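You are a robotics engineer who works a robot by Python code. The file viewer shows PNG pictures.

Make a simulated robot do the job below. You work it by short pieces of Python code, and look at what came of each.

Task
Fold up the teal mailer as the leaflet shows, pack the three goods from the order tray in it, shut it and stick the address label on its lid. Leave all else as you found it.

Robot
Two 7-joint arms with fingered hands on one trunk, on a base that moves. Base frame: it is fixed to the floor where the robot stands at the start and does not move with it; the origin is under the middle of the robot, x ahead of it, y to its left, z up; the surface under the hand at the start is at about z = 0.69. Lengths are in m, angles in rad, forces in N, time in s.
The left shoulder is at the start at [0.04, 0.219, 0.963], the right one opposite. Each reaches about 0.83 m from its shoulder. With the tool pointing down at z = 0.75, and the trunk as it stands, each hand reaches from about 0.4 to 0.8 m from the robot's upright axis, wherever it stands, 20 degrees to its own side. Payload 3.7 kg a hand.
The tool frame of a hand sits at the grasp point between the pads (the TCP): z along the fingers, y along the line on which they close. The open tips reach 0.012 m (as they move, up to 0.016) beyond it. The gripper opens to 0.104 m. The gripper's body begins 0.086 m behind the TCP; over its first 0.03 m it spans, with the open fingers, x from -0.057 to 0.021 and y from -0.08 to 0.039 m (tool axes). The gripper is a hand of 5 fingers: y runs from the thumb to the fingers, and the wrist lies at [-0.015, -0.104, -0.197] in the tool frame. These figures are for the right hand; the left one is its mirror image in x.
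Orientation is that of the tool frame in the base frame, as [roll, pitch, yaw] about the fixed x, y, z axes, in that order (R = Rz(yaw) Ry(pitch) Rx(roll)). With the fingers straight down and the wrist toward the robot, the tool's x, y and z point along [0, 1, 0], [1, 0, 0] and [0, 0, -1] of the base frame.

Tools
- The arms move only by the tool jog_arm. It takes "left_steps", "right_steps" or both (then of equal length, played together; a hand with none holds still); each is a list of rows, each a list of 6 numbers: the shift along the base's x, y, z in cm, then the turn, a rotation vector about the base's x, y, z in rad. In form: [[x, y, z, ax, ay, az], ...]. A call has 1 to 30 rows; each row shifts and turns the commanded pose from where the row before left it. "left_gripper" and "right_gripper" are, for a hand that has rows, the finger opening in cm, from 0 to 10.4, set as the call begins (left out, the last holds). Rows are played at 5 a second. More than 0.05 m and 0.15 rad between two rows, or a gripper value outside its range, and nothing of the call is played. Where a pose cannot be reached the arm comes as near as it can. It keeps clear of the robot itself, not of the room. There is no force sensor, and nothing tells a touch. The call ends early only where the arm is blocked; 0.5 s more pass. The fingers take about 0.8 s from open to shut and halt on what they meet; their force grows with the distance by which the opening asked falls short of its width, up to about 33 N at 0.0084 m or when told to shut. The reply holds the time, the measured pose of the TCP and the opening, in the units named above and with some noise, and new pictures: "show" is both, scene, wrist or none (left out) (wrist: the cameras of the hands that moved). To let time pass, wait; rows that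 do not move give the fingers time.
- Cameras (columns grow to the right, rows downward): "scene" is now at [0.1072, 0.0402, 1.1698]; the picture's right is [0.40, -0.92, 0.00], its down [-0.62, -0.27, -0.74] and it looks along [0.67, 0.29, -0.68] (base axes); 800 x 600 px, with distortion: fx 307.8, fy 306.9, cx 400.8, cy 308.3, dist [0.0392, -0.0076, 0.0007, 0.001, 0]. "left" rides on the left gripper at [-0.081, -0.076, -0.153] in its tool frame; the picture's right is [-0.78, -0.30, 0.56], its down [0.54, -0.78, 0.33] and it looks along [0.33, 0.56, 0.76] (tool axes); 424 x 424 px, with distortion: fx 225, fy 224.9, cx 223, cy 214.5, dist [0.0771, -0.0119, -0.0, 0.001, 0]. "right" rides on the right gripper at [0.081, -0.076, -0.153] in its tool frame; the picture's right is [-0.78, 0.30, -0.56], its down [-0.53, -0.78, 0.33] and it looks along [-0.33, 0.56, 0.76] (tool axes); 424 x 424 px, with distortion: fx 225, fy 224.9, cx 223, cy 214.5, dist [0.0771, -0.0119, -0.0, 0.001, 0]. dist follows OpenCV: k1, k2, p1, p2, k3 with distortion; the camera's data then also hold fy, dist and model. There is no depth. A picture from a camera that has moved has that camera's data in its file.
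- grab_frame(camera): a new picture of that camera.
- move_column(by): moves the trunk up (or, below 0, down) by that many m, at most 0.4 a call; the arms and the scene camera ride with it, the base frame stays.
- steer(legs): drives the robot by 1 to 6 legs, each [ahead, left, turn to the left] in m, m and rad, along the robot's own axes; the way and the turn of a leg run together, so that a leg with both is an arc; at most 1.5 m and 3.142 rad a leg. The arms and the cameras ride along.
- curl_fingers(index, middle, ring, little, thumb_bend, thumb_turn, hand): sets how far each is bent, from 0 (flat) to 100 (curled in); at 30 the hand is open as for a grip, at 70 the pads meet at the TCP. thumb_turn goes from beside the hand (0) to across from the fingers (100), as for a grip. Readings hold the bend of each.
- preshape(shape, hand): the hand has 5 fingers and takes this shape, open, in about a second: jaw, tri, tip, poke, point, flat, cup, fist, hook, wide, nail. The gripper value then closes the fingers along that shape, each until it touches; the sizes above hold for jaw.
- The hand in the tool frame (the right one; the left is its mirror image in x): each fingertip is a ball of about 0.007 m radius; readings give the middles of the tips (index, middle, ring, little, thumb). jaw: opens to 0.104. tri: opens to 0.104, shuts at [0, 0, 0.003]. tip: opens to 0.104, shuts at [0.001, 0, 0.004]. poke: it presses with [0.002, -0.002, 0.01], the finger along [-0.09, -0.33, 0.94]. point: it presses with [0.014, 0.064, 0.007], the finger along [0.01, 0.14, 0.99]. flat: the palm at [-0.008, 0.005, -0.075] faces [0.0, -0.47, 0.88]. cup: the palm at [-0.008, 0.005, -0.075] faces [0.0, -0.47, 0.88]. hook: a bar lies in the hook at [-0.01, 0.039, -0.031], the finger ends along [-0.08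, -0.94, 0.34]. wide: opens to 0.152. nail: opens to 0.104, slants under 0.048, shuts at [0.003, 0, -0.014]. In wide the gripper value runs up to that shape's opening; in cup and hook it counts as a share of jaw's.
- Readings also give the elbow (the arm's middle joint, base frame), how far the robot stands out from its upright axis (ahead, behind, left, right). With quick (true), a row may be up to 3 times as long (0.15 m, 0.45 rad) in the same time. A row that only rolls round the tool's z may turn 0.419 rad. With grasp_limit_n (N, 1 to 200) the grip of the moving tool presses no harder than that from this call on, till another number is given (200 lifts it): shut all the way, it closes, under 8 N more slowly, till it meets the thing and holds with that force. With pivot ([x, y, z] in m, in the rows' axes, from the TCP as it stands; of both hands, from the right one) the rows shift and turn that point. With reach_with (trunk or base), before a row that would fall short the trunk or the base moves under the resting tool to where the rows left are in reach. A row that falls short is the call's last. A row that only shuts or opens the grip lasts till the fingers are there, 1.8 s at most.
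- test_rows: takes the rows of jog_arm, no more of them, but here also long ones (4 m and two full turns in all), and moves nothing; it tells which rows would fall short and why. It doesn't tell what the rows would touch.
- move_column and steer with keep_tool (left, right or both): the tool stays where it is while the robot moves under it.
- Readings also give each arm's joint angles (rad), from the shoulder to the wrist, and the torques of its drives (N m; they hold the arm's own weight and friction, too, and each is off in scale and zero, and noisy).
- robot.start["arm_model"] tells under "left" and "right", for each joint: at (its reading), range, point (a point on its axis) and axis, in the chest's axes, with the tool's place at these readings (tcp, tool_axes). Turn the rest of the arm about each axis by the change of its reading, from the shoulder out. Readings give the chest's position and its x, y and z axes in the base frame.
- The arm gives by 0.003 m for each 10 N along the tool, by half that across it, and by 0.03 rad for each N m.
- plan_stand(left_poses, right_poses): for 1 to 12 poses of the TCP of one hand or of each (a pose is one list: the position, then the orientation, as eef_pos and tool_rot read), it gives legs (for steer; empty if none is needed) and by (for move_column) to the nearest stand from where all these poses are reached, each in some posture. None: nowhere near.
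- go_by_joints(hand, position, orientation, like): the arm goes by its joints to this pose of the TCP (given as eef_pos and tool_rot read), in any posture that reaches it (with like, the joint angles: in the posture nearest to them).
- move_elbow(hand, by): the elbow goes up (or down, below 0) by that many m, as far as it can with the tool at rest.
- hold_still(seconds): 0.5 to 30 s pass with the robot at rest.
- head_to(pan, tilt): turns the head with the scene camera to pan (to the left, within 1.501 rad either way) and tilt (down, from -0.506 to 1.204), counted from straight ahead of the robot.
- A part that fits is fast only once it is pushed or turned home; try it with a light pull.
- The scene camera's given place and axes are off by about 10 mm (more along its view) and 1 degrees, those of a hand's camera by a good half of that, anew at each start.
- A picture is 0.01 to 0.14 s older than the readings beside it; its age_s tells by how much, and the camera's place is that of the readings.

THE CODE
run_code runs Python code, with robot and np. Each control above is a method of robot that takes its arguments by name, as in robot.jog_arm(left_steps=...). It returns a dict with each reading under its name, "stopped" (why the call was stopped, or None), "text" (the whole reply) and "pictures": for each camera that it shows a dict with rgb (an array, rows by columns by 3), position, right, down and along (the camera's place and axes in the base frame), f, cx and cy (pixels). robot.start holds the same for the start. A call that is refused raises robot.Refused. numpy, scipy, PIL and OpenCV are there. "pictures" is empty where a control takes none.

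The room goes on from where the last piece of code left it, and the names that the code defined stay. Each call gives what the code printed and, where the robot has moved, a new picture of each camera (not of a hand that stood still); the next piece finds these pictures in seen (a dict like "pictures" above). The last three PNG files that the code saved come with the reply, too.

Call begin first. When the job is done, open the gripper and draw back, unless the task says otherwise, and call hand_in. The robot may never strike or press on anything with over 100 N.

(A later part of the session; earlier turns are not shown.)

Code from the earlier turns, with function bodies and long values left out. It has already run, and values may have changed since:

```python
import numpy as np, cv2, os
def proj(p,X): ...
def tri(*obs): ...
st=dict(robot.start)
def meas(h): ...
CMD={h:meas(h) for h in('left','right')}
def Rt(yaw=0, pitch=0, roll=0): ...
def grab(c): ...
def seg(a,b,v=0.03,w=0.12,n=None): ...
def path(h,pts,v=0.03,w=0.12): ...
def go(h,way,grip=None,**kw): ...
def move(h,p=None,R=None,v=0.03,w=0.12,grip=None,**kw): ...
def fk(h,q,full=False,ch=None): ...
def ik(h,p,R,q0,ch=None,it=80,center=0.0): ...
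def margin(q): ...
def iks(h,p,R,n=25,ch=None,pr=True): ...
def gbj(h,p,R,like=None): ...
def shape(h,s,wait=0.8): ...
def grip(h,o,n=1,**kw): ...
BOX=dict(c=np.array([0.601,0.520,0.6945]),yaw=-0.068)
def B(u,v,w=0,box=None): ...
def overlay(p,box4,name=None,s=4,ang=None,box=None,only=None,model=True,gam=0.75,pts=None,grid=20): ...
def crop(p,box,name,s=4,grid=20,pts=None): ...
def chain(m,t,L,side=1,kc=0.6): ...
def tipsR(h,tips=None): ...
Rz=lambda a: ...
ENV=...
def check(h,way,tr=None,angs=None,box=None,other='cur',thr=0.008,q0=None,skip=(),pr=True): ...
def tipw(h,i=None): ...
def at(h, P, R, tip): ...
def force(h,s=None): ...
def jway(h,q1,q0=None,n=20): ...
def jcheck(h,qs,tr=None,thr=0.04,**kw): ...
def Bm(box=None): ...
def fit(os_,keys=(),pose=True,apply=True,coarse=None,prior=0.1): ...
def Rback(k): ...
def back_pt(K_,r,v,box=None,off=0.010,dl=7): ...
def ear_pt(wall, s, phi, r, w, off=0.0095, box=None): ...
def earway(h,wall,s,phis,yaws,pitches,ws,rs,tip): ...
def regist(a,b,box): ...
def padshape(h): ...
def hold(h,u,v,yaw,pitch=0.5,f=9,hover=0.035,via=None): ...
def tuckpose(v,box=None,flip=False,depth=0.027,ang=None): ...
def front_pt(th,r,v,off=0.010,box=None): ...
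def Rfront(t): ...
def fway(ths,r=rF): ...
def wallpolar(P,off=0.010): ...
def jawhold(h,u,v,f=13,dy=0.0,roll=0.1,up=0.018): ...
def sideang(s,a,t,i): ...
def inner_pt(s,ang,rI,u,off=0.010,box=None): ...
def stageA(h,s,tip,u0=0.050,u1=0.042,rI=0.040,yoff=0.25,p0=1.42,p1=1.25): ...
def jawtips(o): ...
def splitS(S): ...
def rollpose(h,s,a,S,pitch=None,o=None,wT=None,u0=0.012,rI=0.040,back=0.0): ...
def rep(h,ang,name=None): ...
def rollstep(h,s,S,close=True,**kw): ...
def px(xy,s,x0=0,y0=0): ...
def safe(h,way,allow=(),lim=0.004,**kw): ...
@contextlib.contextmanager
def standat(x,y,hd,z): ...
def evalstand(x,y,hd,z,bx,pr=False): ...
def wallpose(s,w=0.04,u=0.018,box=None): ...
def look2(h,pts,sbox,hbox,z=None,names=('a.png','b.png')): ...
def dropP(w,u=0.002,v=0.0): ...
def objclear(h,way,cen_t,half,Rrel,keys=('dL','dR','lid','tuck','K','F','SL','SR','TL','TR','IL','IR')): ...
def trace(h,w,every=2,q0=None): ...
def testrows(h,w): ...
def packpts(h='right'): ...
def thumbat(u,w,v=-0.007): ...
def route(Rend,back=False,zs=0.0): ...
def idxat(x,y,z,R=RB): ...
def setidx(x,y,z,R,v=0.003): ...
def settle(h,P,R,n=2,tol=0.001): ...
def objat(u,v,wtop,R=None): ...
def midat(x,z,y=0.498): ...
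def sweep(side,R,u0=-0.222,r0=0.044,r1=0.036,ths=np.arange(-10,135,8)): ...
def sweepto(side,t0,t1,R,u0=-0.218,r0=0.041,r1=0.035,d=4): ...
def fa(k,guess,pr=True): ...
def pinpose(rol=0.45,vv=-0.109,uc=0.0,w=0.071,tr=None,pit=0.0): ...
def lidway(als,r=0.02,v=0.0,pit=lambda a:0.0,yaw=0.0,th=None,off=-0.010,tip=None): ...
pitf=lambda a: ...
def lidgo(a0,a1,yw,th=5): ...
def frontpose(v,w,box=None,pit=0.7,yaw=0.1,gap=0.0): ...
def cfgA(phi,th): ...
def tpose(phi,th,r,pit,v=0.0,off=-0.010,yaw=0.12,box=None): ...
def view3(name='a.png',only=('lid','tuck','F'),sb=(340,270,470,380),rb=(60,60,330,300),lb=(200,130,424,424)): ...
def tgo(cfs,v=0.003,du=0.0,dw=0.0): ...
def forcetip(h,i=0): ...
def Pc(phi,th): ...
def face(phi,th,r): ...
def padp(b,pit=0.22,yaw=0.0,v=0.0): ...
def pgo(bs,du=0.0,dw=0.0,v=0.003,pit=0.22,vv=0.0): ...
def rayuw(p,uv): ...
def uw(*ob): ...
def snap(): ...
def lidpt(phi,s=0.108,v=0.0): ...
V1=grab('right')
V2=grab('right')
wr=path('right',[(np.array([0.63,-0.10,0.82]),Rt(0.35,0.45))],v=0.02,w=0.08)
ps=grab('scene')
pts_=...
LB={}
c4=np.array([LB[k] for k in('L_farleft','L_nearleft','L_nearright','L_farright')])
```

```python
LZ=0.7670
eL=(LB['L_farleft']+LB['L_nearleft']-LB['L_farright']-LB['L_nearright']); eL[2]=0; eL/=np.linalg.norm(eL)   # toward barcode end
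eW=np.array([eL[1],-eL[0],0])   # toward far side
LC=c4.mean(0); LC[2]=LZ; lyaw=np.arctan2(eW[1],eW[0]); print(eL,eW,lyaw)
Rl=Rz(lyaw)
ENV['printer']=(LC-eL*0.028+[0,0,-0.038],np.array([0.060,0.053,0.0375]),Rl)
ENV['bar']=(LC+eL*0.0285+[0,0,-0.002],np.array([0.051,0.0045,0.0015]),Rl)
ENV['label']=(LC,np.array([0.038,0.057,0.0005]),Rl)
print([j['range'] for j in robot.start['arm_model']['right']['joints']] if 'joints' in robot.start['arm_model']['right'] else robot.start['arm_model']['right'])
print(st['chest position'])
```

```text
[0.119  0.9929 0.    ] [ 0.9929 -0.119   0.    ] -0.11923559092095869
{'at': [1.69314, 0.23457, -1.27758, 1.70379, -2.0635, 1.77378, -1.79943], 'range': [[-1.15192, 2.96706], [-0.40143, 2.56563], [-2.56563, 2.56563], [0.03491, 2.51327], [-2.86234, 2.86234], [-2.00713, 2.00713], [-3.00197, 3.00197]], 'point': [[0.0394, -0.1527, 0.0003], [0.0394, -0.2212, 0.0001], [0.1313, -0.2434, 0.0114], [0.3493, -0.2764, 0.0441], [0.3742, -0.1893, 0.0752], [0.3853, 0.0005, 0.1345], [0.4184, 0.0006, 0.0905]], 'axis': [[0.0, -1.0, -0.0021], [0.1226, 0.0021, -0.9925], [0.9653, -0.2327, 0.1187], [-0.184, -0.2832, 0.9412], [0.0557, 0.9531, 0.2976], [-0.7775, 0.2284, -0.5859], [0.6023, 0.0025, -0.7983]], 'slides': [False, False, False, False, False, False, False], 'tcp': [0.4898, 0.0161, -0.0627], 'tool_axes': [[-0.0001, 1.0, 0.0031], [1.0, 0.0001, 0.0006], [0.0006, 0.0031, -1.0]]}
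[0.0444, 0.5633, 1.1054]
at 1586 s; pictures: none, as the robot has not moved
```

```python
TRI=np.array([[0.006,0.015,0.004],[-0.011,0.015,0.004],[-0.028,0.06,0],[-0.043,0.057,-0.019],[0,-0.016,0.003]])
def lab_on_box(box=None,vshift=0.018):
    b=box or BOX
    return B(0.0005,vshift,0.0645,b), b['yaw']-np.pi+np.pi/2      # centre, yaw of label frame (x=eW, y=eL)
def pinchpose(C,yaw,rel,pit,a=0.012,b=-0.018):
    P=np.array(C)+Rz(yaw)@np.array([b,0.057-a,0])
    return at('right',P,Rt(yaw+rel,pit),[0,0,0.003])
def plan(rel,pit,pit2):
    A=pinchpose(LC,lyaw,rel,pit); pre=(A[0]-A[1][:,2]*0.06,A[1]); up=(A[0]+[0,0,0.05],A[1])
    C2,y2=lab_on_box(); Pl=pinchpose(C2+[0,0,0.018],y2,rel,pit2); Pu=(Pl[0]+[0,0,0.04],Pl[1])
    return [pre]+seg(pre,A,n=2)+seg(A,up,n=2)+seg(up,Pu,n=12)+seg(Pu,Pl,n=2)+seg(Pl,(Pl[0]-Pl[1][:,2]*0.05,Pl[1]),n=2)
import itertools,time
t0=time.time(); res_=[]
for rel,(bx,byy,hd),cz in itertools.product((-0.3,-0.6,-0.9),((0.04,0.56,-0.09),(0.0,0.40,-0.09),(0.0,0.28,-0.09),(0.05,0.2,0.2),(-0.05,0.45,-0.3)),(1.105,0.96)):
    w=plan(rel,1.35,1.25)
    with standat(bx,byy,hd,cz):
        best=None
        for q in iks('right',*w[0],n=8,pr=False)[:3]:
            mm=9; qs=[]
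            for x in w:
                q2,e=ik('right',*x,q,it=14,center=0.1); mm=min(mm,margin(q2),1.0 if e<1e-3 else -e); 
                if qs and np.abs(q2-q).max()>0.6: mm=min(mm,0.01)
                q=q2; qs.append(q)
            if best is None or mm>best[0]: best=(mm,qs[0],qs[-3])
        if best: res_.append((best[0],rel,(bx,byy,hd),cz,np.round(best[1],2),np.round(best[2],2)))
for r in sorted(res_,key=lambda x:-x[0])[:14]: print(np.round(r[0],2),*r[1:])
print(time.time()-t0)
```

```text
0.51 -0.3 (0.04, 0.56, -0.09) 1.105 [-0.25  0.11  0.13  1.62  0.45  0.64 -0.34] [ 0.72  0.46 -1.12  0.8   0.05  1.23  0.86]
0.49 -0.6 (0.0, 0.4, -0.09) 0.96 [ 0.19  0.14 -0.71  1.82 -1.7  -1.29  1.36] [ 0.47  0.09 -0.54  1.47 -1.03  0.4   1.47]
0.48 -0.3 (0.0, 0.4, -0.09) 0.96 [ 0.09  0.4  -0.68  2.03 -1.54 -1.07  1.5 ] [ 0.64  0.09 -0.51  1.19 -0.9   0.81  1.47]
0.48 -0.6 (0.04, 0.56, -0.09) 1.105 [-0.15  0.08 -0.09  1.56  0.92  0.91 -0.96] [ 0.62  0.61 -1.21  1.18  0.47  0.89  0.43]
0.46 -0.9 (0.04, 0.56, -0.09) 1.105 [ 0.06  0.06 -0.28  1.36  1.14  1.31 -1.26] [ 0.45  0.6  -1.09  1.4   0.85  0.71 -0.11]
0.42 -0.3 (0.05, 0.2, 0.2) 0.96 [ 0.03  0.08 -0.91  1.96 -1.9  -1.42  1.27] [ 0.48  0.01 -0.58  1.43 -1.04  0.37  1.43]
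0.41 -0.6 (0.0, 0.4, -0.09) 1.105 [ 0.09  0.01 -0.6   1.33  1.14  1.32 -1.26] [ 0.79  0.23 -1.46  0.95  0.79  0.81  0.16]
0.41 -0.6 (-0.05, 0.45, -0.3) 0.96 [ 0.39  0.01 -0.72  1.53  1.48  1.1  -1.63] [ 1.17  0.12 -1.62  0.95  0.86  0.69  0.43]
0.41 -0.6 (0.04, 0.56, -0.09) 0.96 [-0.11  0.31 -0.22  2.05 -1.6  -0.92  1.52] [ 0.3   0.39 -0.27  1.65 -0.92  0.64  1.58]
0.39 -0.9 (0.04, 0.56, -0.09) 0.96 [ 0.11  0.2  -0.38  1.85 -1.7  -1.27  1.36] [ 0.18  0.38 -0.35  1.86 -1.    0.2   1.5 ]
0.37 -0.3 (0.05, 0.2, 0.2) 1.105 [-0.11 -0.04 -0.72  1.47  1.01  1.44 -1.33] [ 0.8   0.13 -1.49  0.89  0.83  0.81  0.11]
0.35 -0.3 (0.04, 0.56, -0.09) 0.96 [-0.21 -0.05  0.3   2.11  0.29  0.1  -0.29] [ 0.91  0.76 -1.24  1.36  0.24  0.87  0.93]
0.34 -0.9 (0.0, 0.4, -0.09) 0.96 [ 0.36 -0.06 -0.72  1.51 -1.81 -1.57  1.3 ] [ 0.43  0.13 -0.74  1.62 -1.61 -0.12  1.97]
0.33 -0.3 (0.0, 0.4, -0.09) 1.105 [-0.16 -0.08 -0.2   1.54  0.61  0.79 -0.79] [ 0.89  0.06 -1.47  0.47  0.37  1.16  0.69]
31.16002106666565
at 1586 s; pictures: none, as the robot has not moved
```

```python
REL=-0.72; PIT=1.32
A=pinchpose(LC,lyaw,REL,PIT,a=0.013,b=-0.012)
w=plan(REL,PIT,1.2)
qs0=iks('right',*w[0],n=20)
m1=(np.array([0.40,0.20,0.83]),Rt(-0.6,1.2))
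q1,e=ik('right',*m1,np.array([-0.15,0.08,-0.09,1.56,0.92,0.91,-0.96]),it=80,center=0.3); print(np.round(q1,2),e,margin(q1))
for m0 in ((np.array([0.47,0.10,0.88]),Rt(-0.2,0.25)),(np.array([0.44,0.12,0.85]),Rt(-0.4,0.3))):
    wr=path('right',[m0],v=0.02,w=0.08); res,q0=check('right',wr,thr=0.03); print(np.round(q0,2))
    qs=jway('right',q1,q0)
    for q in qs[::3]: print('   ',np.round(fk('right',q)[0],3))
    print(jcheck('right',qs))
```

```text
right [-0.01  0.33 -0.47  1.55 -1.76 -1.3   1.89] margin 0.70 elbow [0.07 0.25 0.8 ]
right [-0.08  0.15 -0.25  1.55  1.17  1.11 -1.19] margin 0.55 elbow [0.05 0.3  0.79]
right [-0.11 -0.13  0.06  1.55  0.77  0.86 -0.99] margin 0.28 elbow [0.05 0.38 0.79]
[-0.51  0.36 -0.19  2.11  1.39  0.9  -1.29] 2.9701775950393596e-16 0.3994866967255404
right n 7 margin 0.44 ikerr 0.0000 {}
[ 0.49  1.6  -0.71  2.07  0.73 -0.7   1.02]
    [0.476 0.139 0.864]
    [0.484 0.247 0.84 ]
    [0.483 0.326 0.846]
    [0.484 0.364 0.87 ]
    [0.485 0.352 0.89 ]
    [0.471 0.299 0.885]
    [0.426 0.224 0.848]
{}
[[0.48, 0.14, 0.86], [0.48, 0.28, 0.84], [0.48, 0.36, 0.86], [0.48, 0.35, 0.89], [0.46, 0.28, 0.88]]
None
right n 9 margin 0.26 ikerr 0.0000 {}
[ 0.34  1.58 -0.73  2.25  0.31 -0.95  1.51]
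    [0.441 0.159 0.829]
    [0.436 0.271 0.798]
    [0.433 0.358 0.809]
    [0.441 0.402 0.846]
    [0.456 0.389 0.882]
    [0.46  0.324 0.89 ]
    [0.425 0.23  0.852]
{}
[[0.44, 0.16, 0.83], [0.43, 0.3, 0.8], [0.44, 0.39, 0.83], [0.46, 0.39, 0.88], [0.45, 0.29, 0.88]]
None
at 1586 s; pictures: none, as the robot has not moved
```

```python
m0=(np.array([0.47,0.10,0.88]),Rt(-0.2,0.25))
go('right',safe('right',path('right',[m0],v=0.02,w=0.08)))
gbj('right',m1[0],m1[1],like=q1)
shape('right','tri')
grip('right',0,n=5,grasp_limit_n=6); TRI0=tipsR('right'); print(TRI0.round(4).tolist(),st['right_opening'])
# side view from the left camera
pl=grab('left')
grip('right',3.0,n=5); TRI3=tipsR('right'); print(TRI3.round(4).tolist(),st['right_opening'])
print(np.round(np.array(chain(np.array([0.002,-0.022,-0.097]),TRI0[4],(0.050,0.034,0.020),-1,1.0))*1000))
```

```text
right n 7 margin 0.44 ikerr 0.0000 {}
right t 1587.6 pos [0.4655 0.0997 0.8775] err mm [-4.5 -0.3 -2.5] rot err [0.003 0.008 0.   ] open 0.096 q [0.466, 1.611, -0.709, 2.07, 0.735, -0.695, 1.026]
right t 1591.4 pos [0.3988 0.2    0.8308] err mm [-1.2  0.   0.8] rot err [-0.    -0.     0.001] open 0.096 q [-0.515, 0.333, -0.164, 2.11, 1.377, 0.859, -1.276]
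[[0.0091, 0.0037, 0.0041], [-0.0092, 0.0024, 0.0028], [-0.0245, -0.0075, -0.0634], [-0.0358, -0.007, -0.0683], [0.0, -0.0051, 0.0017]] 0.0
[[0.0094, 0.0219, 0.0037], [-0.0093, 0.0217, 0.0038], [-0.0241, -0.0063, -0.056], [-0.0359, -0.0085, -0.0622], [-0.0003, -0.0235, 0.0031]] 0.0298
[[  2. -22. -97.]
 [  1. -26. -47.]
 [  0. -17. -15.]
 [  0.  -5.   2.]]
at 1600 s; pictures: scene, right
```

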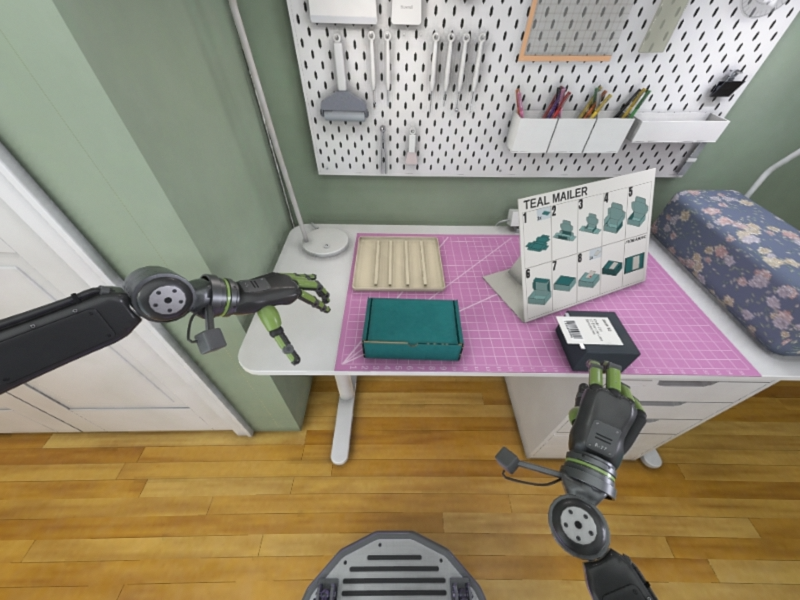

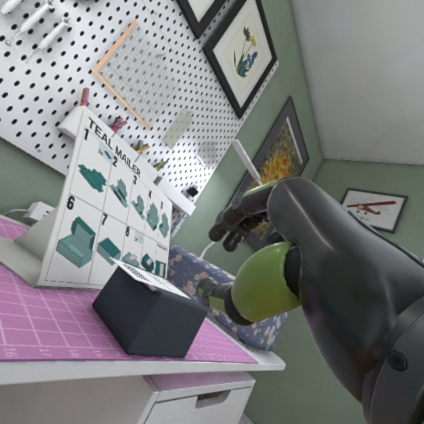

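```python
A=pinchpose(LC+[0,0,0.001],lyaw,REL,PIT,a=0.0145,b=-0.010)
ax=A[1][:,2].copy(); ax[2]=0; ax/=np.linalg.norm(ax)
pre=(A[0]-ax*0.05,A[1])
wr=path('right',[(pre[0]-ax*0.04+[0,0,0.01],A[1]),pre],v=0.012,w=0.06)
res,q=check('right',wr,thr=0.03); trace('right',wr,4)
check('right',seg(pre,A,v=0.005),thr=0.02,q0=q)
t=TRI0@A[1].T+A[0]; print(np.round((t-LC)@Rl*1000,1))
testrows('right',wr+seg(pre,A,v=0.01))
```

```text
right n 13 margin 0.45 ikerr 0.0000 {'midT~label': (18, 12), 'idxT~label': (23, 12), 'thbT~label': (26, 12)}
0 [0.408 0.201 0.825] [-0.47  0.31 -0.19  2.06  1.34  0.89 -1.28] m0.45 e0.000
4 [0.444 0.205 0.802] [-0.28  0.22 -0.26  1.83  1.25  1.02 -1.26] m0.63 e0.000
8 [0.481 0.209 0.779] [-0.1   0.14 -0.31  1.56  1.17  1.17 -1.21] m0.54 e0.000
12 [0.507 0.179 0.769] [-0.01  0.18 -0.28  1.44  1.2   1.15 -1.14] m0.58 e0.000
right n 10 margin 0.59 ikerr 0.0000 {'thbT~printer': (13, 9), 'thbT~label': (13, 6), 'midT~label': (14, 2), 'idxT~label': (14, 6), 'thbT~bar': (15, 9), 'midT~bar': (15, 9), 'ring~label': (15, 9), 'ringT~label': (15, 9), 'midT~printer': (16, 9), 'thb~label': (16, 9), 'ring~bar': (16, 9), 'ringT~bar': (17, 9), 'idxT~bar': (18, 9), 'cam~desk': (19, 9)}
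[[ -2.5  48.    4.3]
 [-15.8  35.3   3.4]
 [-75.9  67.7  10.2]
 [-86.8  62.3  11.9]
 [-11.9  44.2  -3.6]]
every row is in reach
at 1600 s; pictures: scene
```

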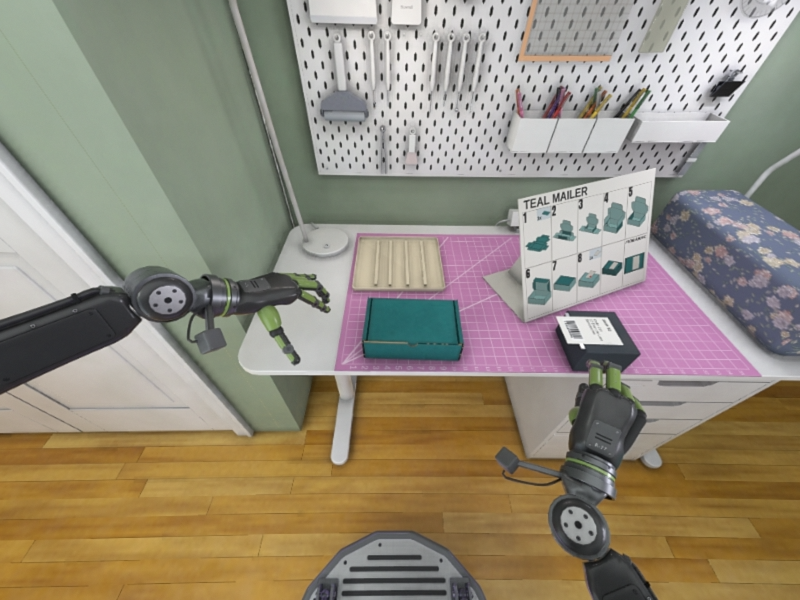

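```python
import inspect
r=go('right',wr)
print(meas('right')[0], st['right_fingertips'])
pr_=grab('right'); ps_=grab('scene')
lab=np.array([LC+Rz(lyaw)@np.array([sx*0.038,sy*0.057,0]) for sx,sy in ((-1,1),(1,1),(1,-1),(-1,-1))])
overlay(pr_,(0,0,424,424),'a.png',2,model=False,pts=np.vstack([lab,[tipw('right',i) for i in (0,1,4)]]))
uv=proj(ps_,lab); print(uv)
```

```text
right t 1604.0 pos [0.5091 0.1789 0.7671] err mm [ 1.9 -0.5 -1.6] rot err [-0.001  0.003 -0.002] open 0.0298 q [0.0, 0.225, -0.337, 1.433, 1.257, 1.19, -1.154]
[0.5091 0.1789 0.7671] [[0.0094, 0.0219, 0.0037], [-0.0093, 0.0217, 0.0038], [-0.0241, -0.0063, -0.056], [-0.0359, -0.0085, -0.0622], [-0.0003, -0.0235, 0.0031]]
[[566.9958 342.962 ]
 [555.344  315.9188]
 [606.7575 317.4278]
 [622.7192 344.8022]]
at 1604 s; pictures: scene, right, a.png
```

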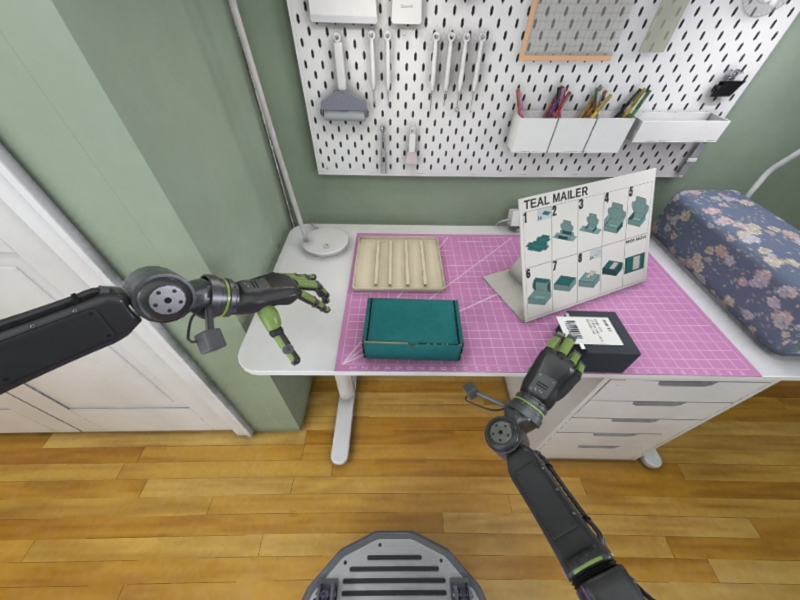

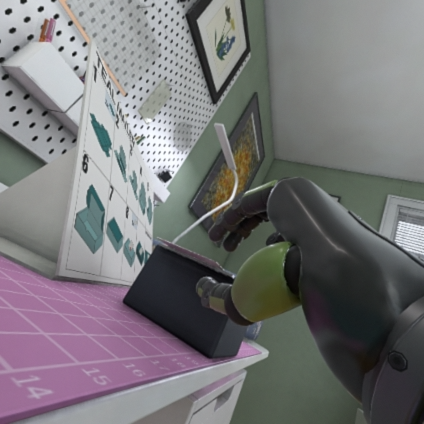

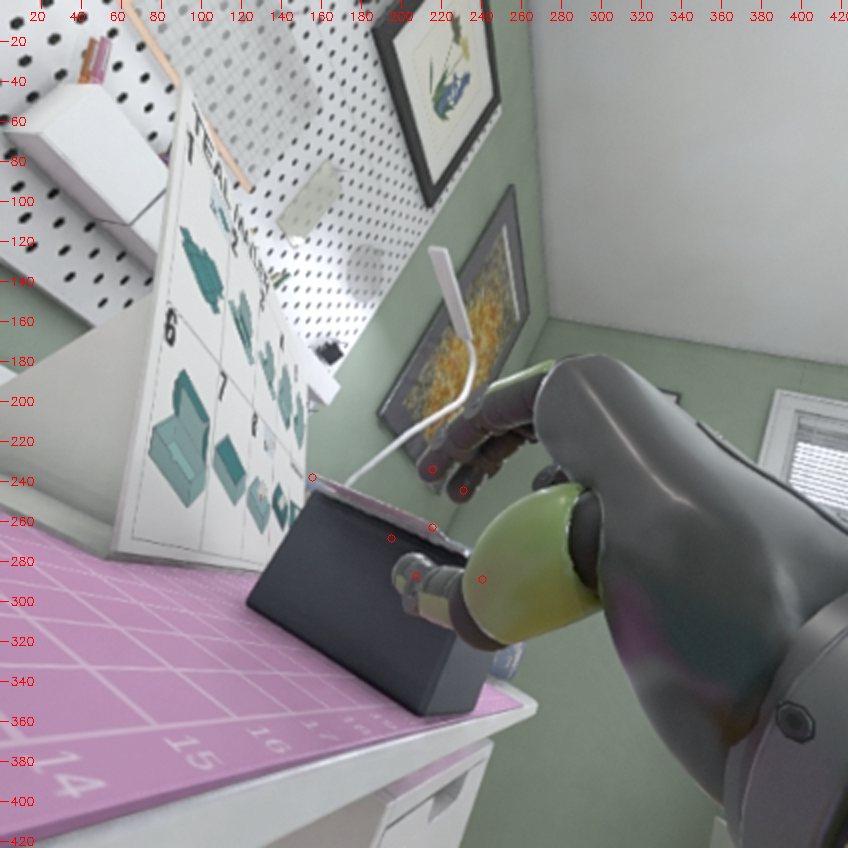

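```python
r=move('right',A[0]-ax*0.02,A[1],v=0.008)
pr_=grab('right'); ps_=grab('scene')
overlay(pr_,(130,190,290,350),'a.png',5,model=False,pts=np.vstack([lab,[tipw('right',i) for i in (0,1,4)]]))
overlay(ps_,(520,290,650,400),'b.png',6,model=False,pts=np.vstack([lab,[tipw('right',i) for i in (0,1,4)]]))
print([np.round(tipw('right',i),4) for i in (0,1,4)])
```

```text
right t 1605.2 pos [0.528  0.1567 0.7669] err mm [ 0.7 -0.3 -1.8] rot err [-0.002  0.003 -0.002] open 0.0298 q [0.058, 0.246, -0.314, 1.361, 1.272, 1.157, -1.115]
[array([0.5411, 0.1563, 0.7872]), array([0.5272, 0.1438, 0.787 ]), array([0.5258, 0.1586, 0.7434])]
at 1605 s; pictures: scene, right, a.png, b.png
```

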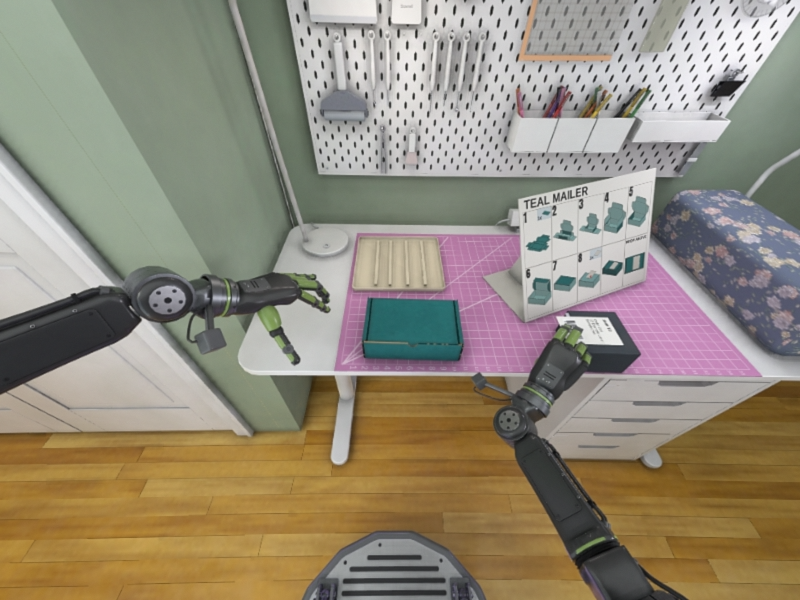

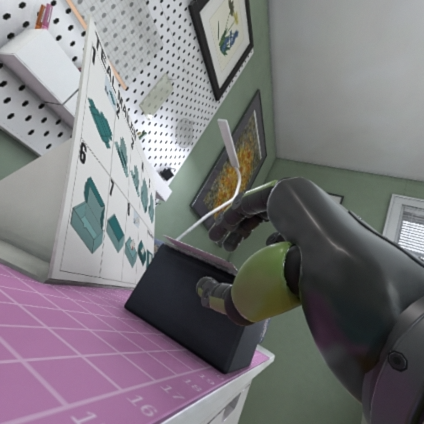

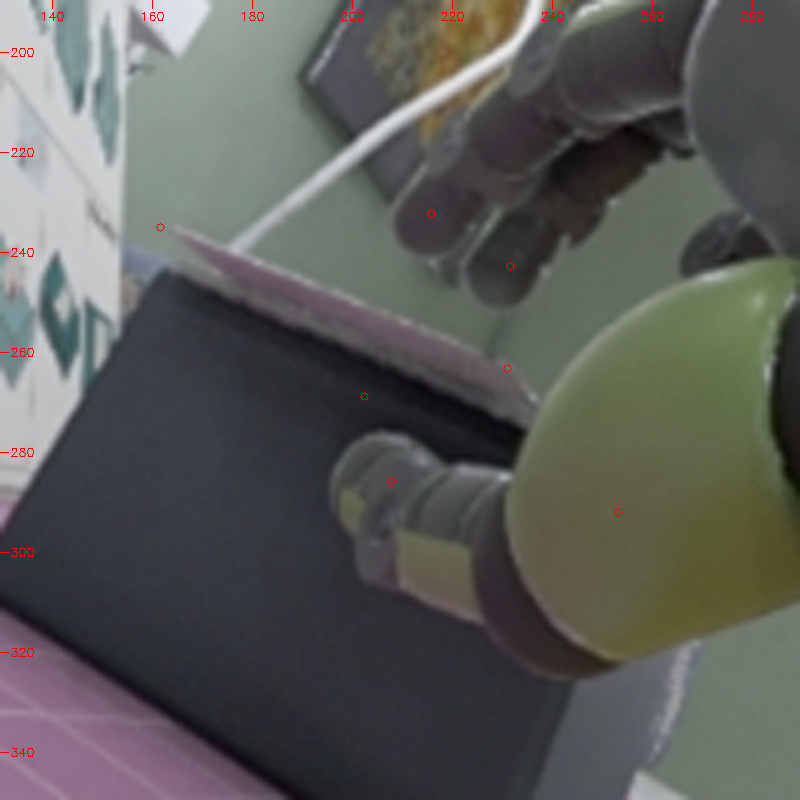

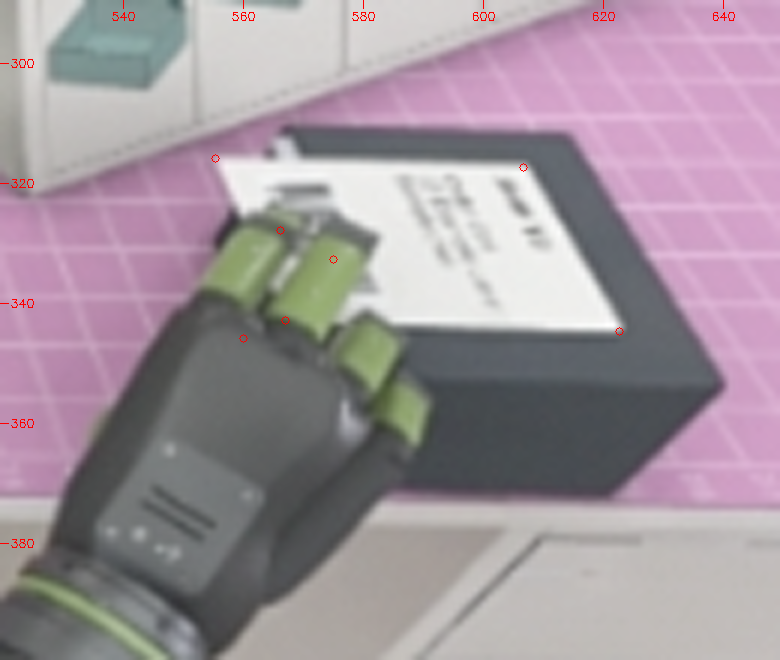

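```python
settle('right',A[0],A[1]); print(meas('right')[0],CMD['right'][0])
r=grip('right',1.2,3,grasp_limit_n=6)
pr_=grab('right'); ps_=grab('scene')
overlay(pr_,(130,190,290,350),'a.png',5,model=False,pts=np.vstack([lab,[tipw('right',i) for i in (0,1,4)]]))
overlay(ps_,(520,290,650,400),'b.png',6,model=False,pts=np.vstack([lab,[tipw('right',i) for i in (0,1,4)]]))
print([np.round(Rz(lyaw).T@(tipw('right',i)-LC)*1000,1) for i in (0,1,4)], st['right_fingertips'])
```

```text
[0.5398 0.1426 0.7681] [0.5384 0.1423 0.7691]
[array([-2. , 46.3, 12. ]), array([-13.4,  33.2,  13.4]), array([-12.9,  44.9, -12.1])] [[0.0085, 0.0122, 0.0042], [-0.0089, 0.0135, 0.004], [-0.0245, -0.0078, -0.0551], [-0.0358, -0.0078, -0.0623], [0.0003, -0.013, 0.0032]]
at 1609 s; pictures: scene, right, a.png, b.png
```

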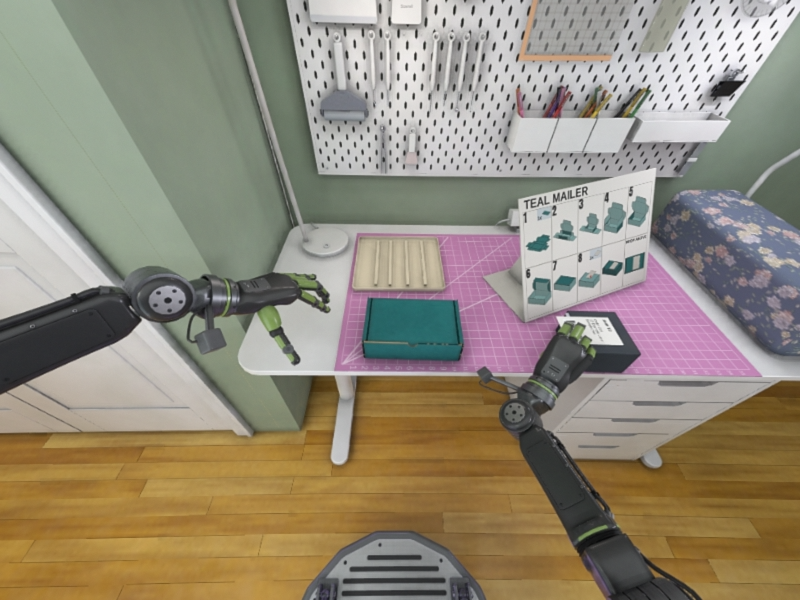

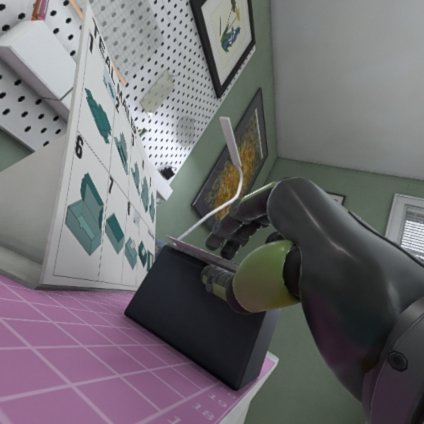

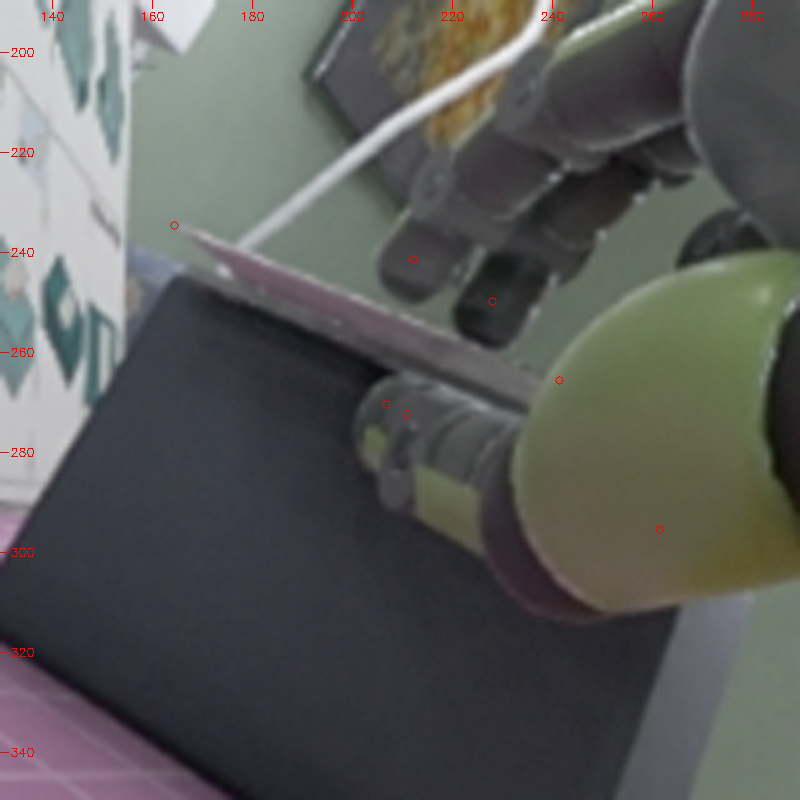

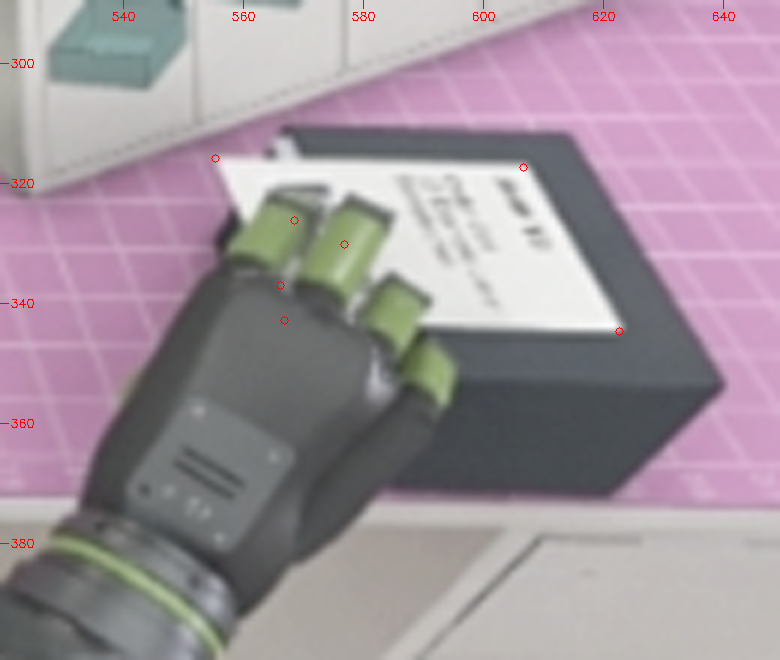

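```python
r=grip('right',0,5,grasp_limit_n=8)
pr_=grab('right'); ps_=grab('scene')
overlay(pr_,(130,190,290,350),'a.png',5,model=False,pts=np.vstack([lab,[tipw('right',i) for i in (0,1,4)]]))
overlay(ps_,(520,290,650,400),'b.png',6,model=False,pts=np.vstack([lab,[tipw('right',i) for i in (0,1,4)]]))
print([np.round(Rz(lyaw).T@(tipw('right',i)-LC)*1000,1) for i in (0,1,4)], st['right_fingertips']); print(r['text'][:1500])
```

```text
[array([-3. , 47.5,  7. ]), array([-15. ,  35.3,   6.7]), array([-11.9,  43.9,  -4.4])] [[0.0086, 0.0069, 0.004], [-0.0086, 0.0063, 0.0032], [-0.0255, -0.0068, -0.0643], [-0.0356, -0.0079, -0.0673], [0.0, -0.0053, 0.0027]]
t: 1611.0
left_eef_pos: [0.5589, 0.6964, 0.8392]
left_tool_rot: [2.84, -0.002, 0.57]
left_opening: 0.1078
left_shape: fingers
left_bend: [36.0, 30.0, 30.0, 12.0, 33.0, 43.0]
left_fingertips: [[-0.008, 0.048, 0.0057], [0.0115, 0.0587, 0.0039], [0.0281, 0.0603, -0.0003], [0.0493, 0.0687, -0.028], [-0.0817, -0.0441, -0.028]]
left_joint angles: [1.066, 1.087, -1.283, 1.833, 1.595, -0.553, -0.358]
left_joint torques: [11.83, 3.08, 6.36, 1.1, 0.28, 0.83, 0.1]
left_elbow: [0.2739, 1.0357, 1.0325]
right_eef_pos: [0.54, 0.1426, 0.7684]
right_tool_rot: [1.823, 0.004, 0.727]
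right_opening: 0.0002
right_shape: tri
right_bend: [70.0, 70.0, 100.0, 100.0, 70.0, 100.0]
right_fingertips: [[0.0086, 0.0069, 0.004], [-0.0086, 0.0063, 0.0032], [-0.0255, -0.0068, -0.0643], [-0.0356, -0.0079, -0.0673], [0.0, -0.0053, 0.0027]]
right_joint angles: [0.096, 0.258, -0.298, 1.318, 1.279, 1.133, -1.093]
right_joint torques: [7.36, 2.81, 2.07, 5.33, -0.73, 0.55, 0.04]
right_elbow: [0.1055, 0.2635, 0.801]
right joints allow a turn about the tool's z of: [1.92, -1.047]
trunk travel left (down, up): [-0.343, 0.128]
robot x, y, heading: [0.0412, 0.5651, -0.089]
stands out: [0.589, 0.377, 0.563, 0.397]
chest position: [0.0431, 0.5654, 1.1059]
chest axes: [[0.9958, -0.0913, -0.0011], [0.0913, 0.9958, -0.0007], [0.0012, 0.0006, 1.0]]
head pan, tilt: [0.0, 0.848]
at 1611 s; pictures: scene, right, a.png, b.png
```

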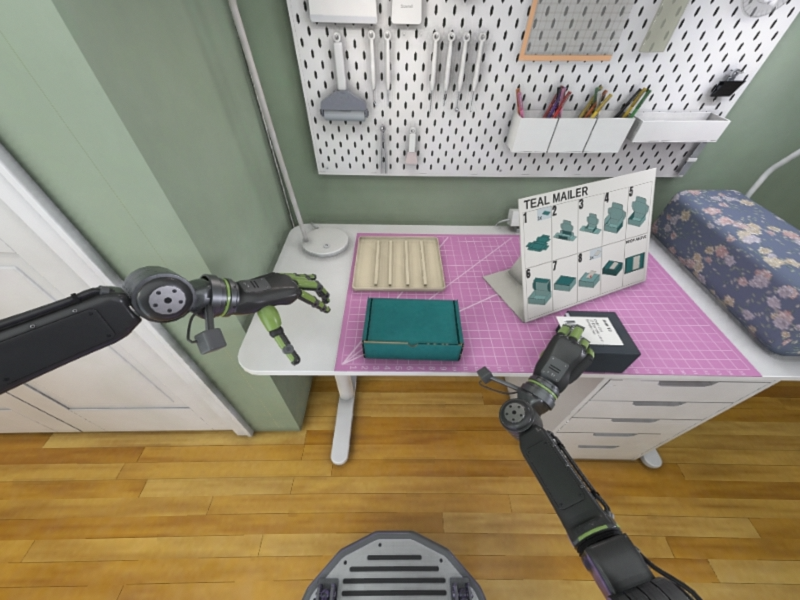

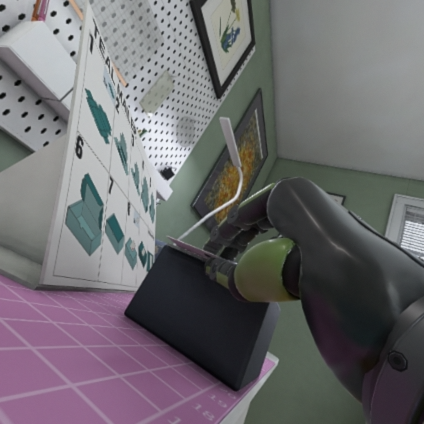

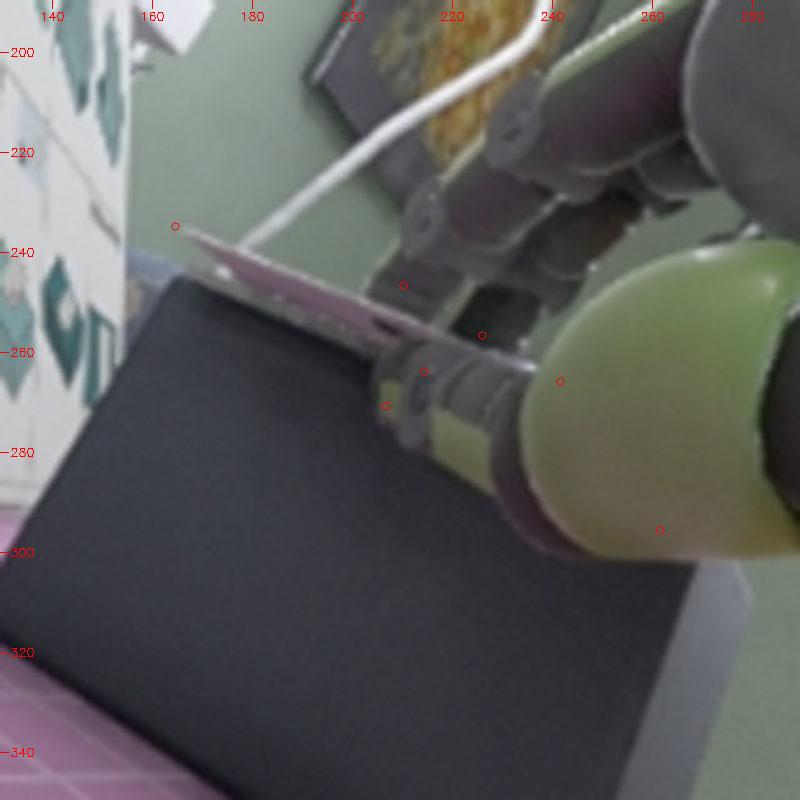

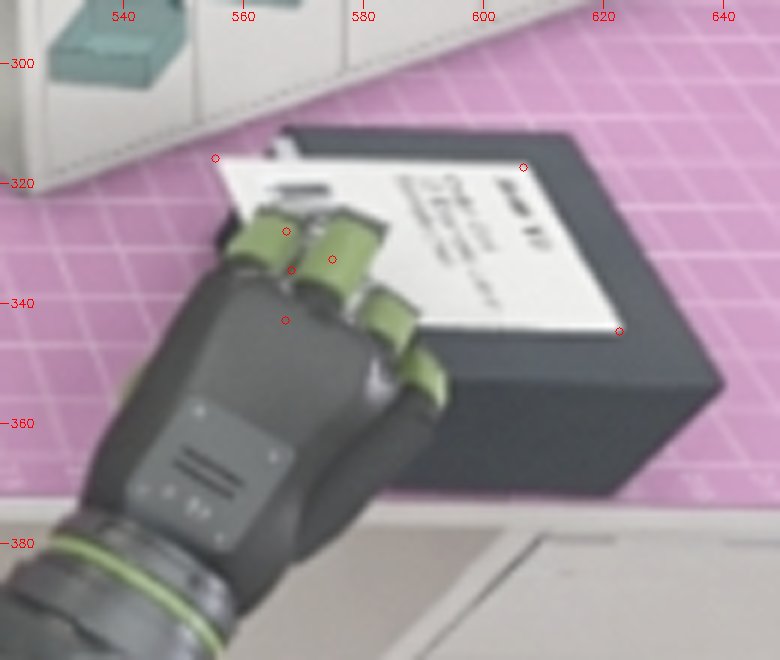

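```python
eLv=Rz(lyaw)@np.array([0,1,0.]); 
Pg,Rg=meas('right'); labT=(lab-Pg)@Rg   # label corners in tool frame
f0=force('right')
def labnow(): 
    P,R=meas('right'); return P+labT@R.T
for k in range(5):
    move('right',CMD['right'][0]+eLv*0.002+[0,0,0.001],pr=False); print(np.round(force('right')-f0,1), np.round((meas('right')[0]-CMD['right'][0])*1000,1), st['right_fingertips'][4])
pr_=grab('right'); ps_=grab('scene')
overlay(pr_,(130,190,290,350),'a.png',5,model=False,pts=labnow())
overlay(ps_,(520,290,650,400),'b.png',6,model=False,pts=labnow())
```

```text
[1.3 1.7 0.8] [ 1.4 -1.4 -1.7] [0.0, -0.0053, 0.0027]
[ 1.1  0.1 -0.8] [ 2.4 -1.5  0.4] [0.0, -0.0053, 0.0027]
[-0.1  1.   0.4] [ 2.  -0.4 -1. ] [0.0, -0.0053, 0.0027]
[1.  0.2 0.1] [ 0.4 -0.8 -1.4] [0.0, -0.0053, 0.0027]
[-0.8  0.6  0.2] [-0.5 -0.5 -2. ] [0.0, -0.0053, 0.0027]
at 1614 s; pictures: scene, right, a.png, b.png
```

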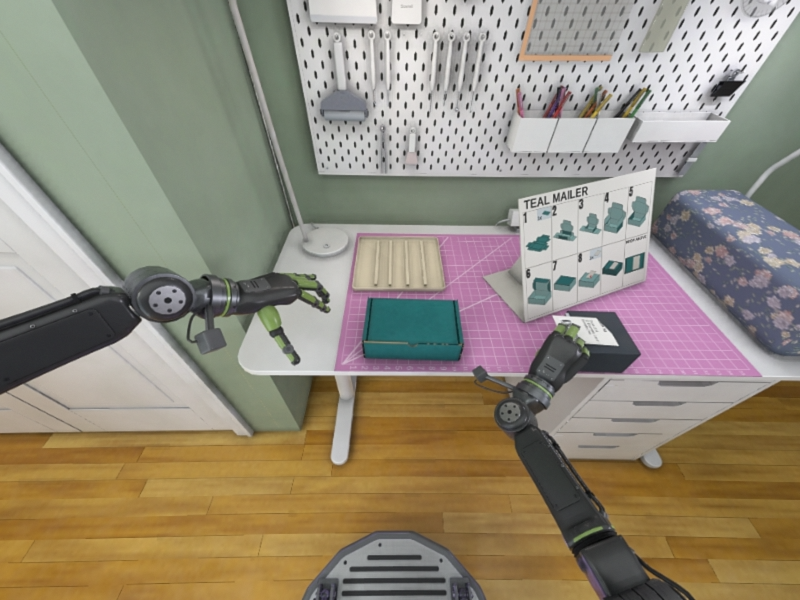

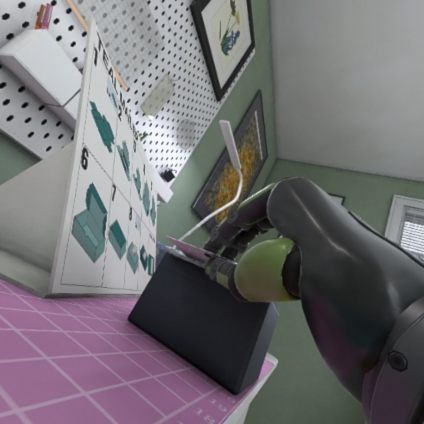

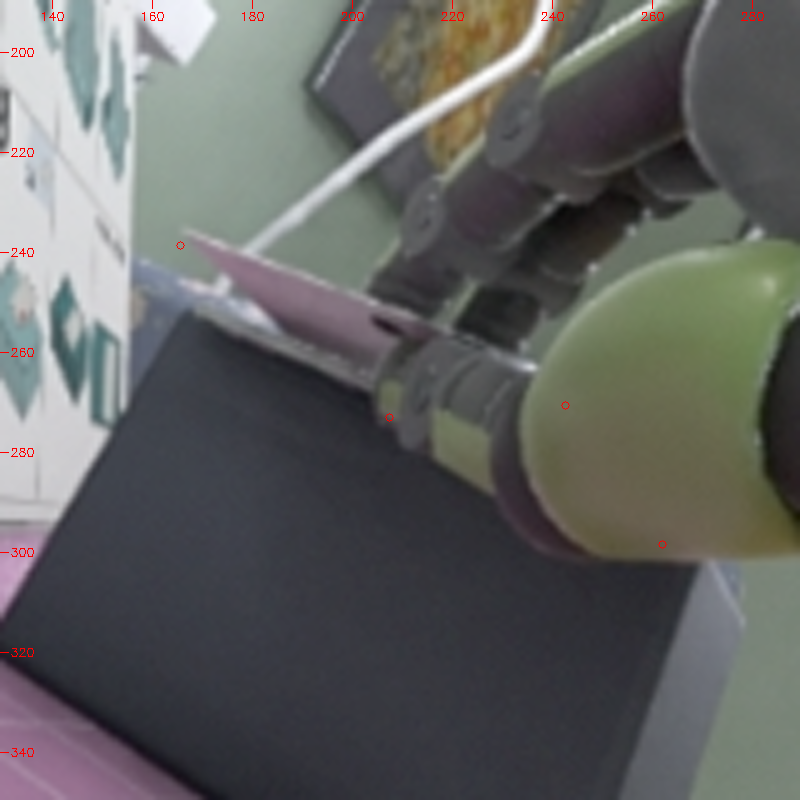

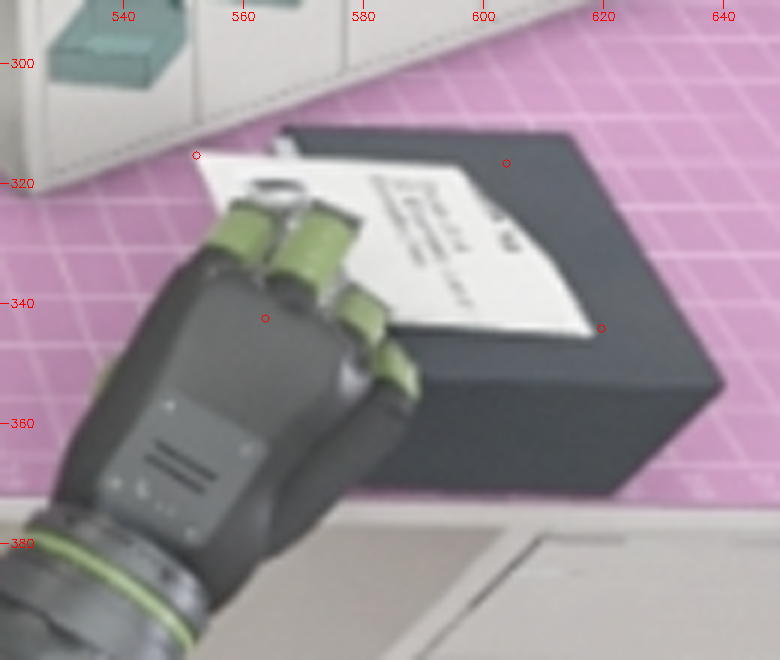

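```python
move('right',CMD['right'][0]+eLv*0.015+[0,0,0.02],v=0.005); print(np.round(force('right')-f0,1))
pr_=grab('right'); ps_=grab('scene')
overlay(pr_,(130,190,290,350),'a.png',5,model=False,pts=labnow())
overlay(ps_,(520,280,650,390),'b.png',6,model=False,pts=labnow())
```

```text
right t 1615.1 pos [0.5425 0.166  0.7916] err mm [ 1.1 -1.1 -2.5] rot err [-0.     0.004 -0.004] open 0.0002 q [0.086, 0.23, -0.314, 1.426, 1.307, 1.126, -1.213]
[0.6 0.3 0.5]
at 1615 s; pictures: scene, right, a.png, b.png
```

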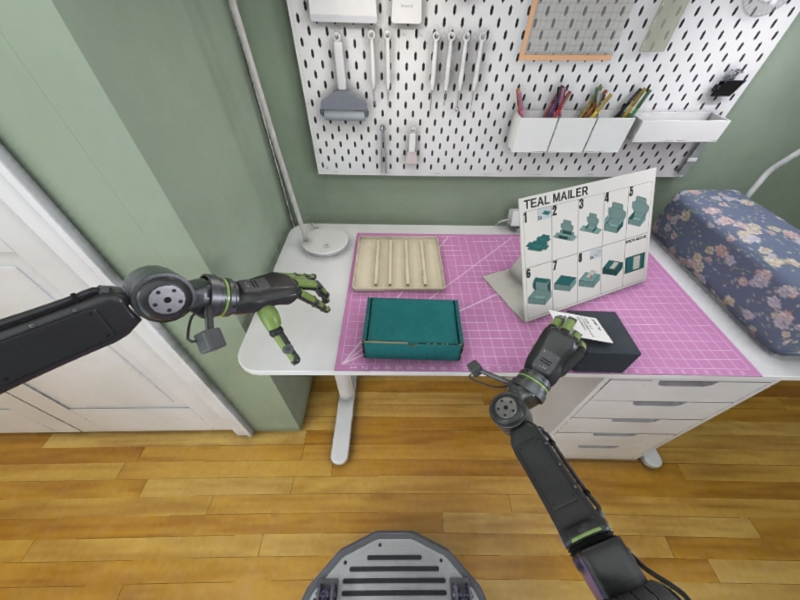

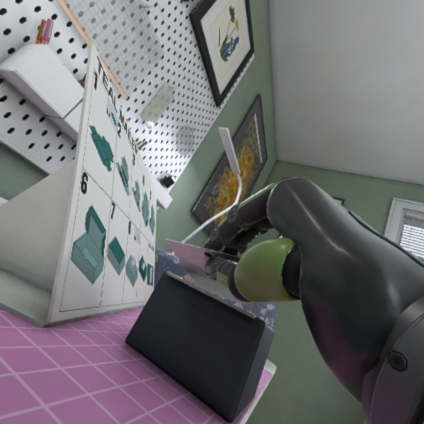

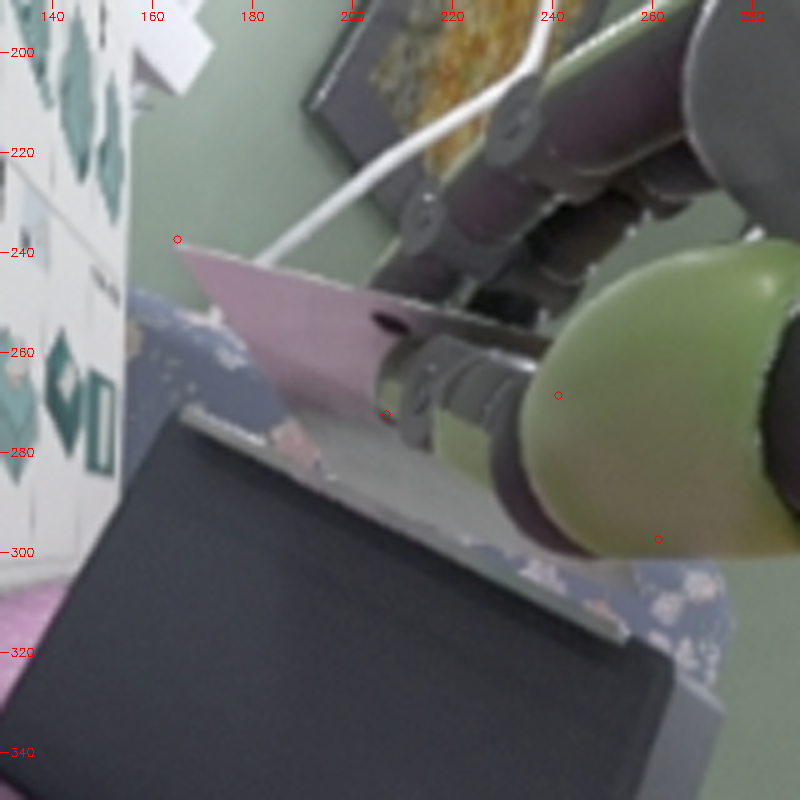

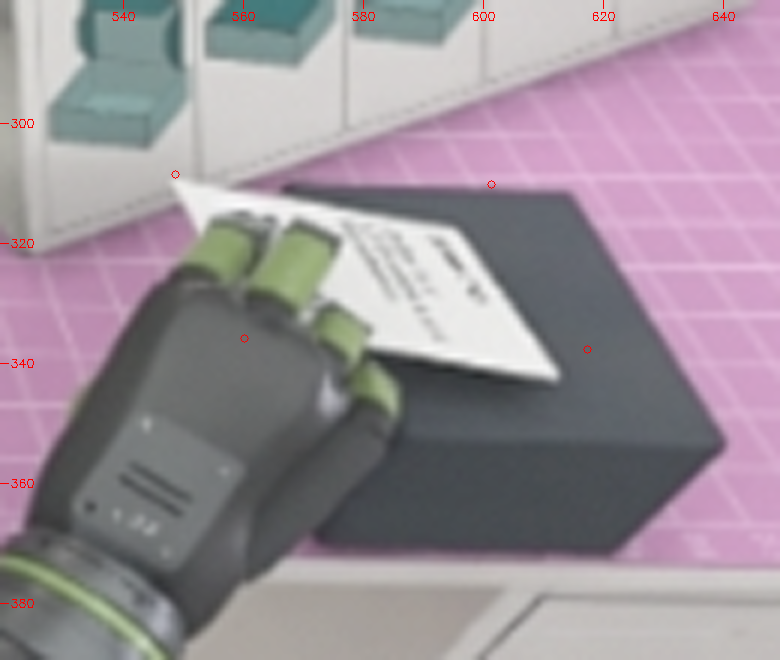

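```python
move('right',CMD['right'][0]+[-0.01,0.005,0.035],v=0.007)
pr_=grab('right'); ps_=grab('scene')
overlay(pr_,(130,190,290,350),'a.png',5,model=False,pts=labnow())
overlay(ps_,(510,270,640,380),'b.png',6,model=False,pts=labnow())
print(st['right_fingertips'])
```

```text
right t 1616.7 pos [0.5325 0.1706 0.8271] err mm [ 1.1 -1.5 -2. ] rot err [-0.     0.004 -0.001] open 0.0002 q [0.042, 0.229, -0.278, 1.592, 1.349, 1.072, -1.342]
[[0.0086, 0.0069, 0.004], [-0.0086, 0.0053, 0.0035], [-0.0259, -0.0037, -0.065], [-0.0369, -0.0054, -0.0718], [0.0, -0.0053, 0.0027]]
at 1617 s; pictures: scene, right, a.png, b.png
```

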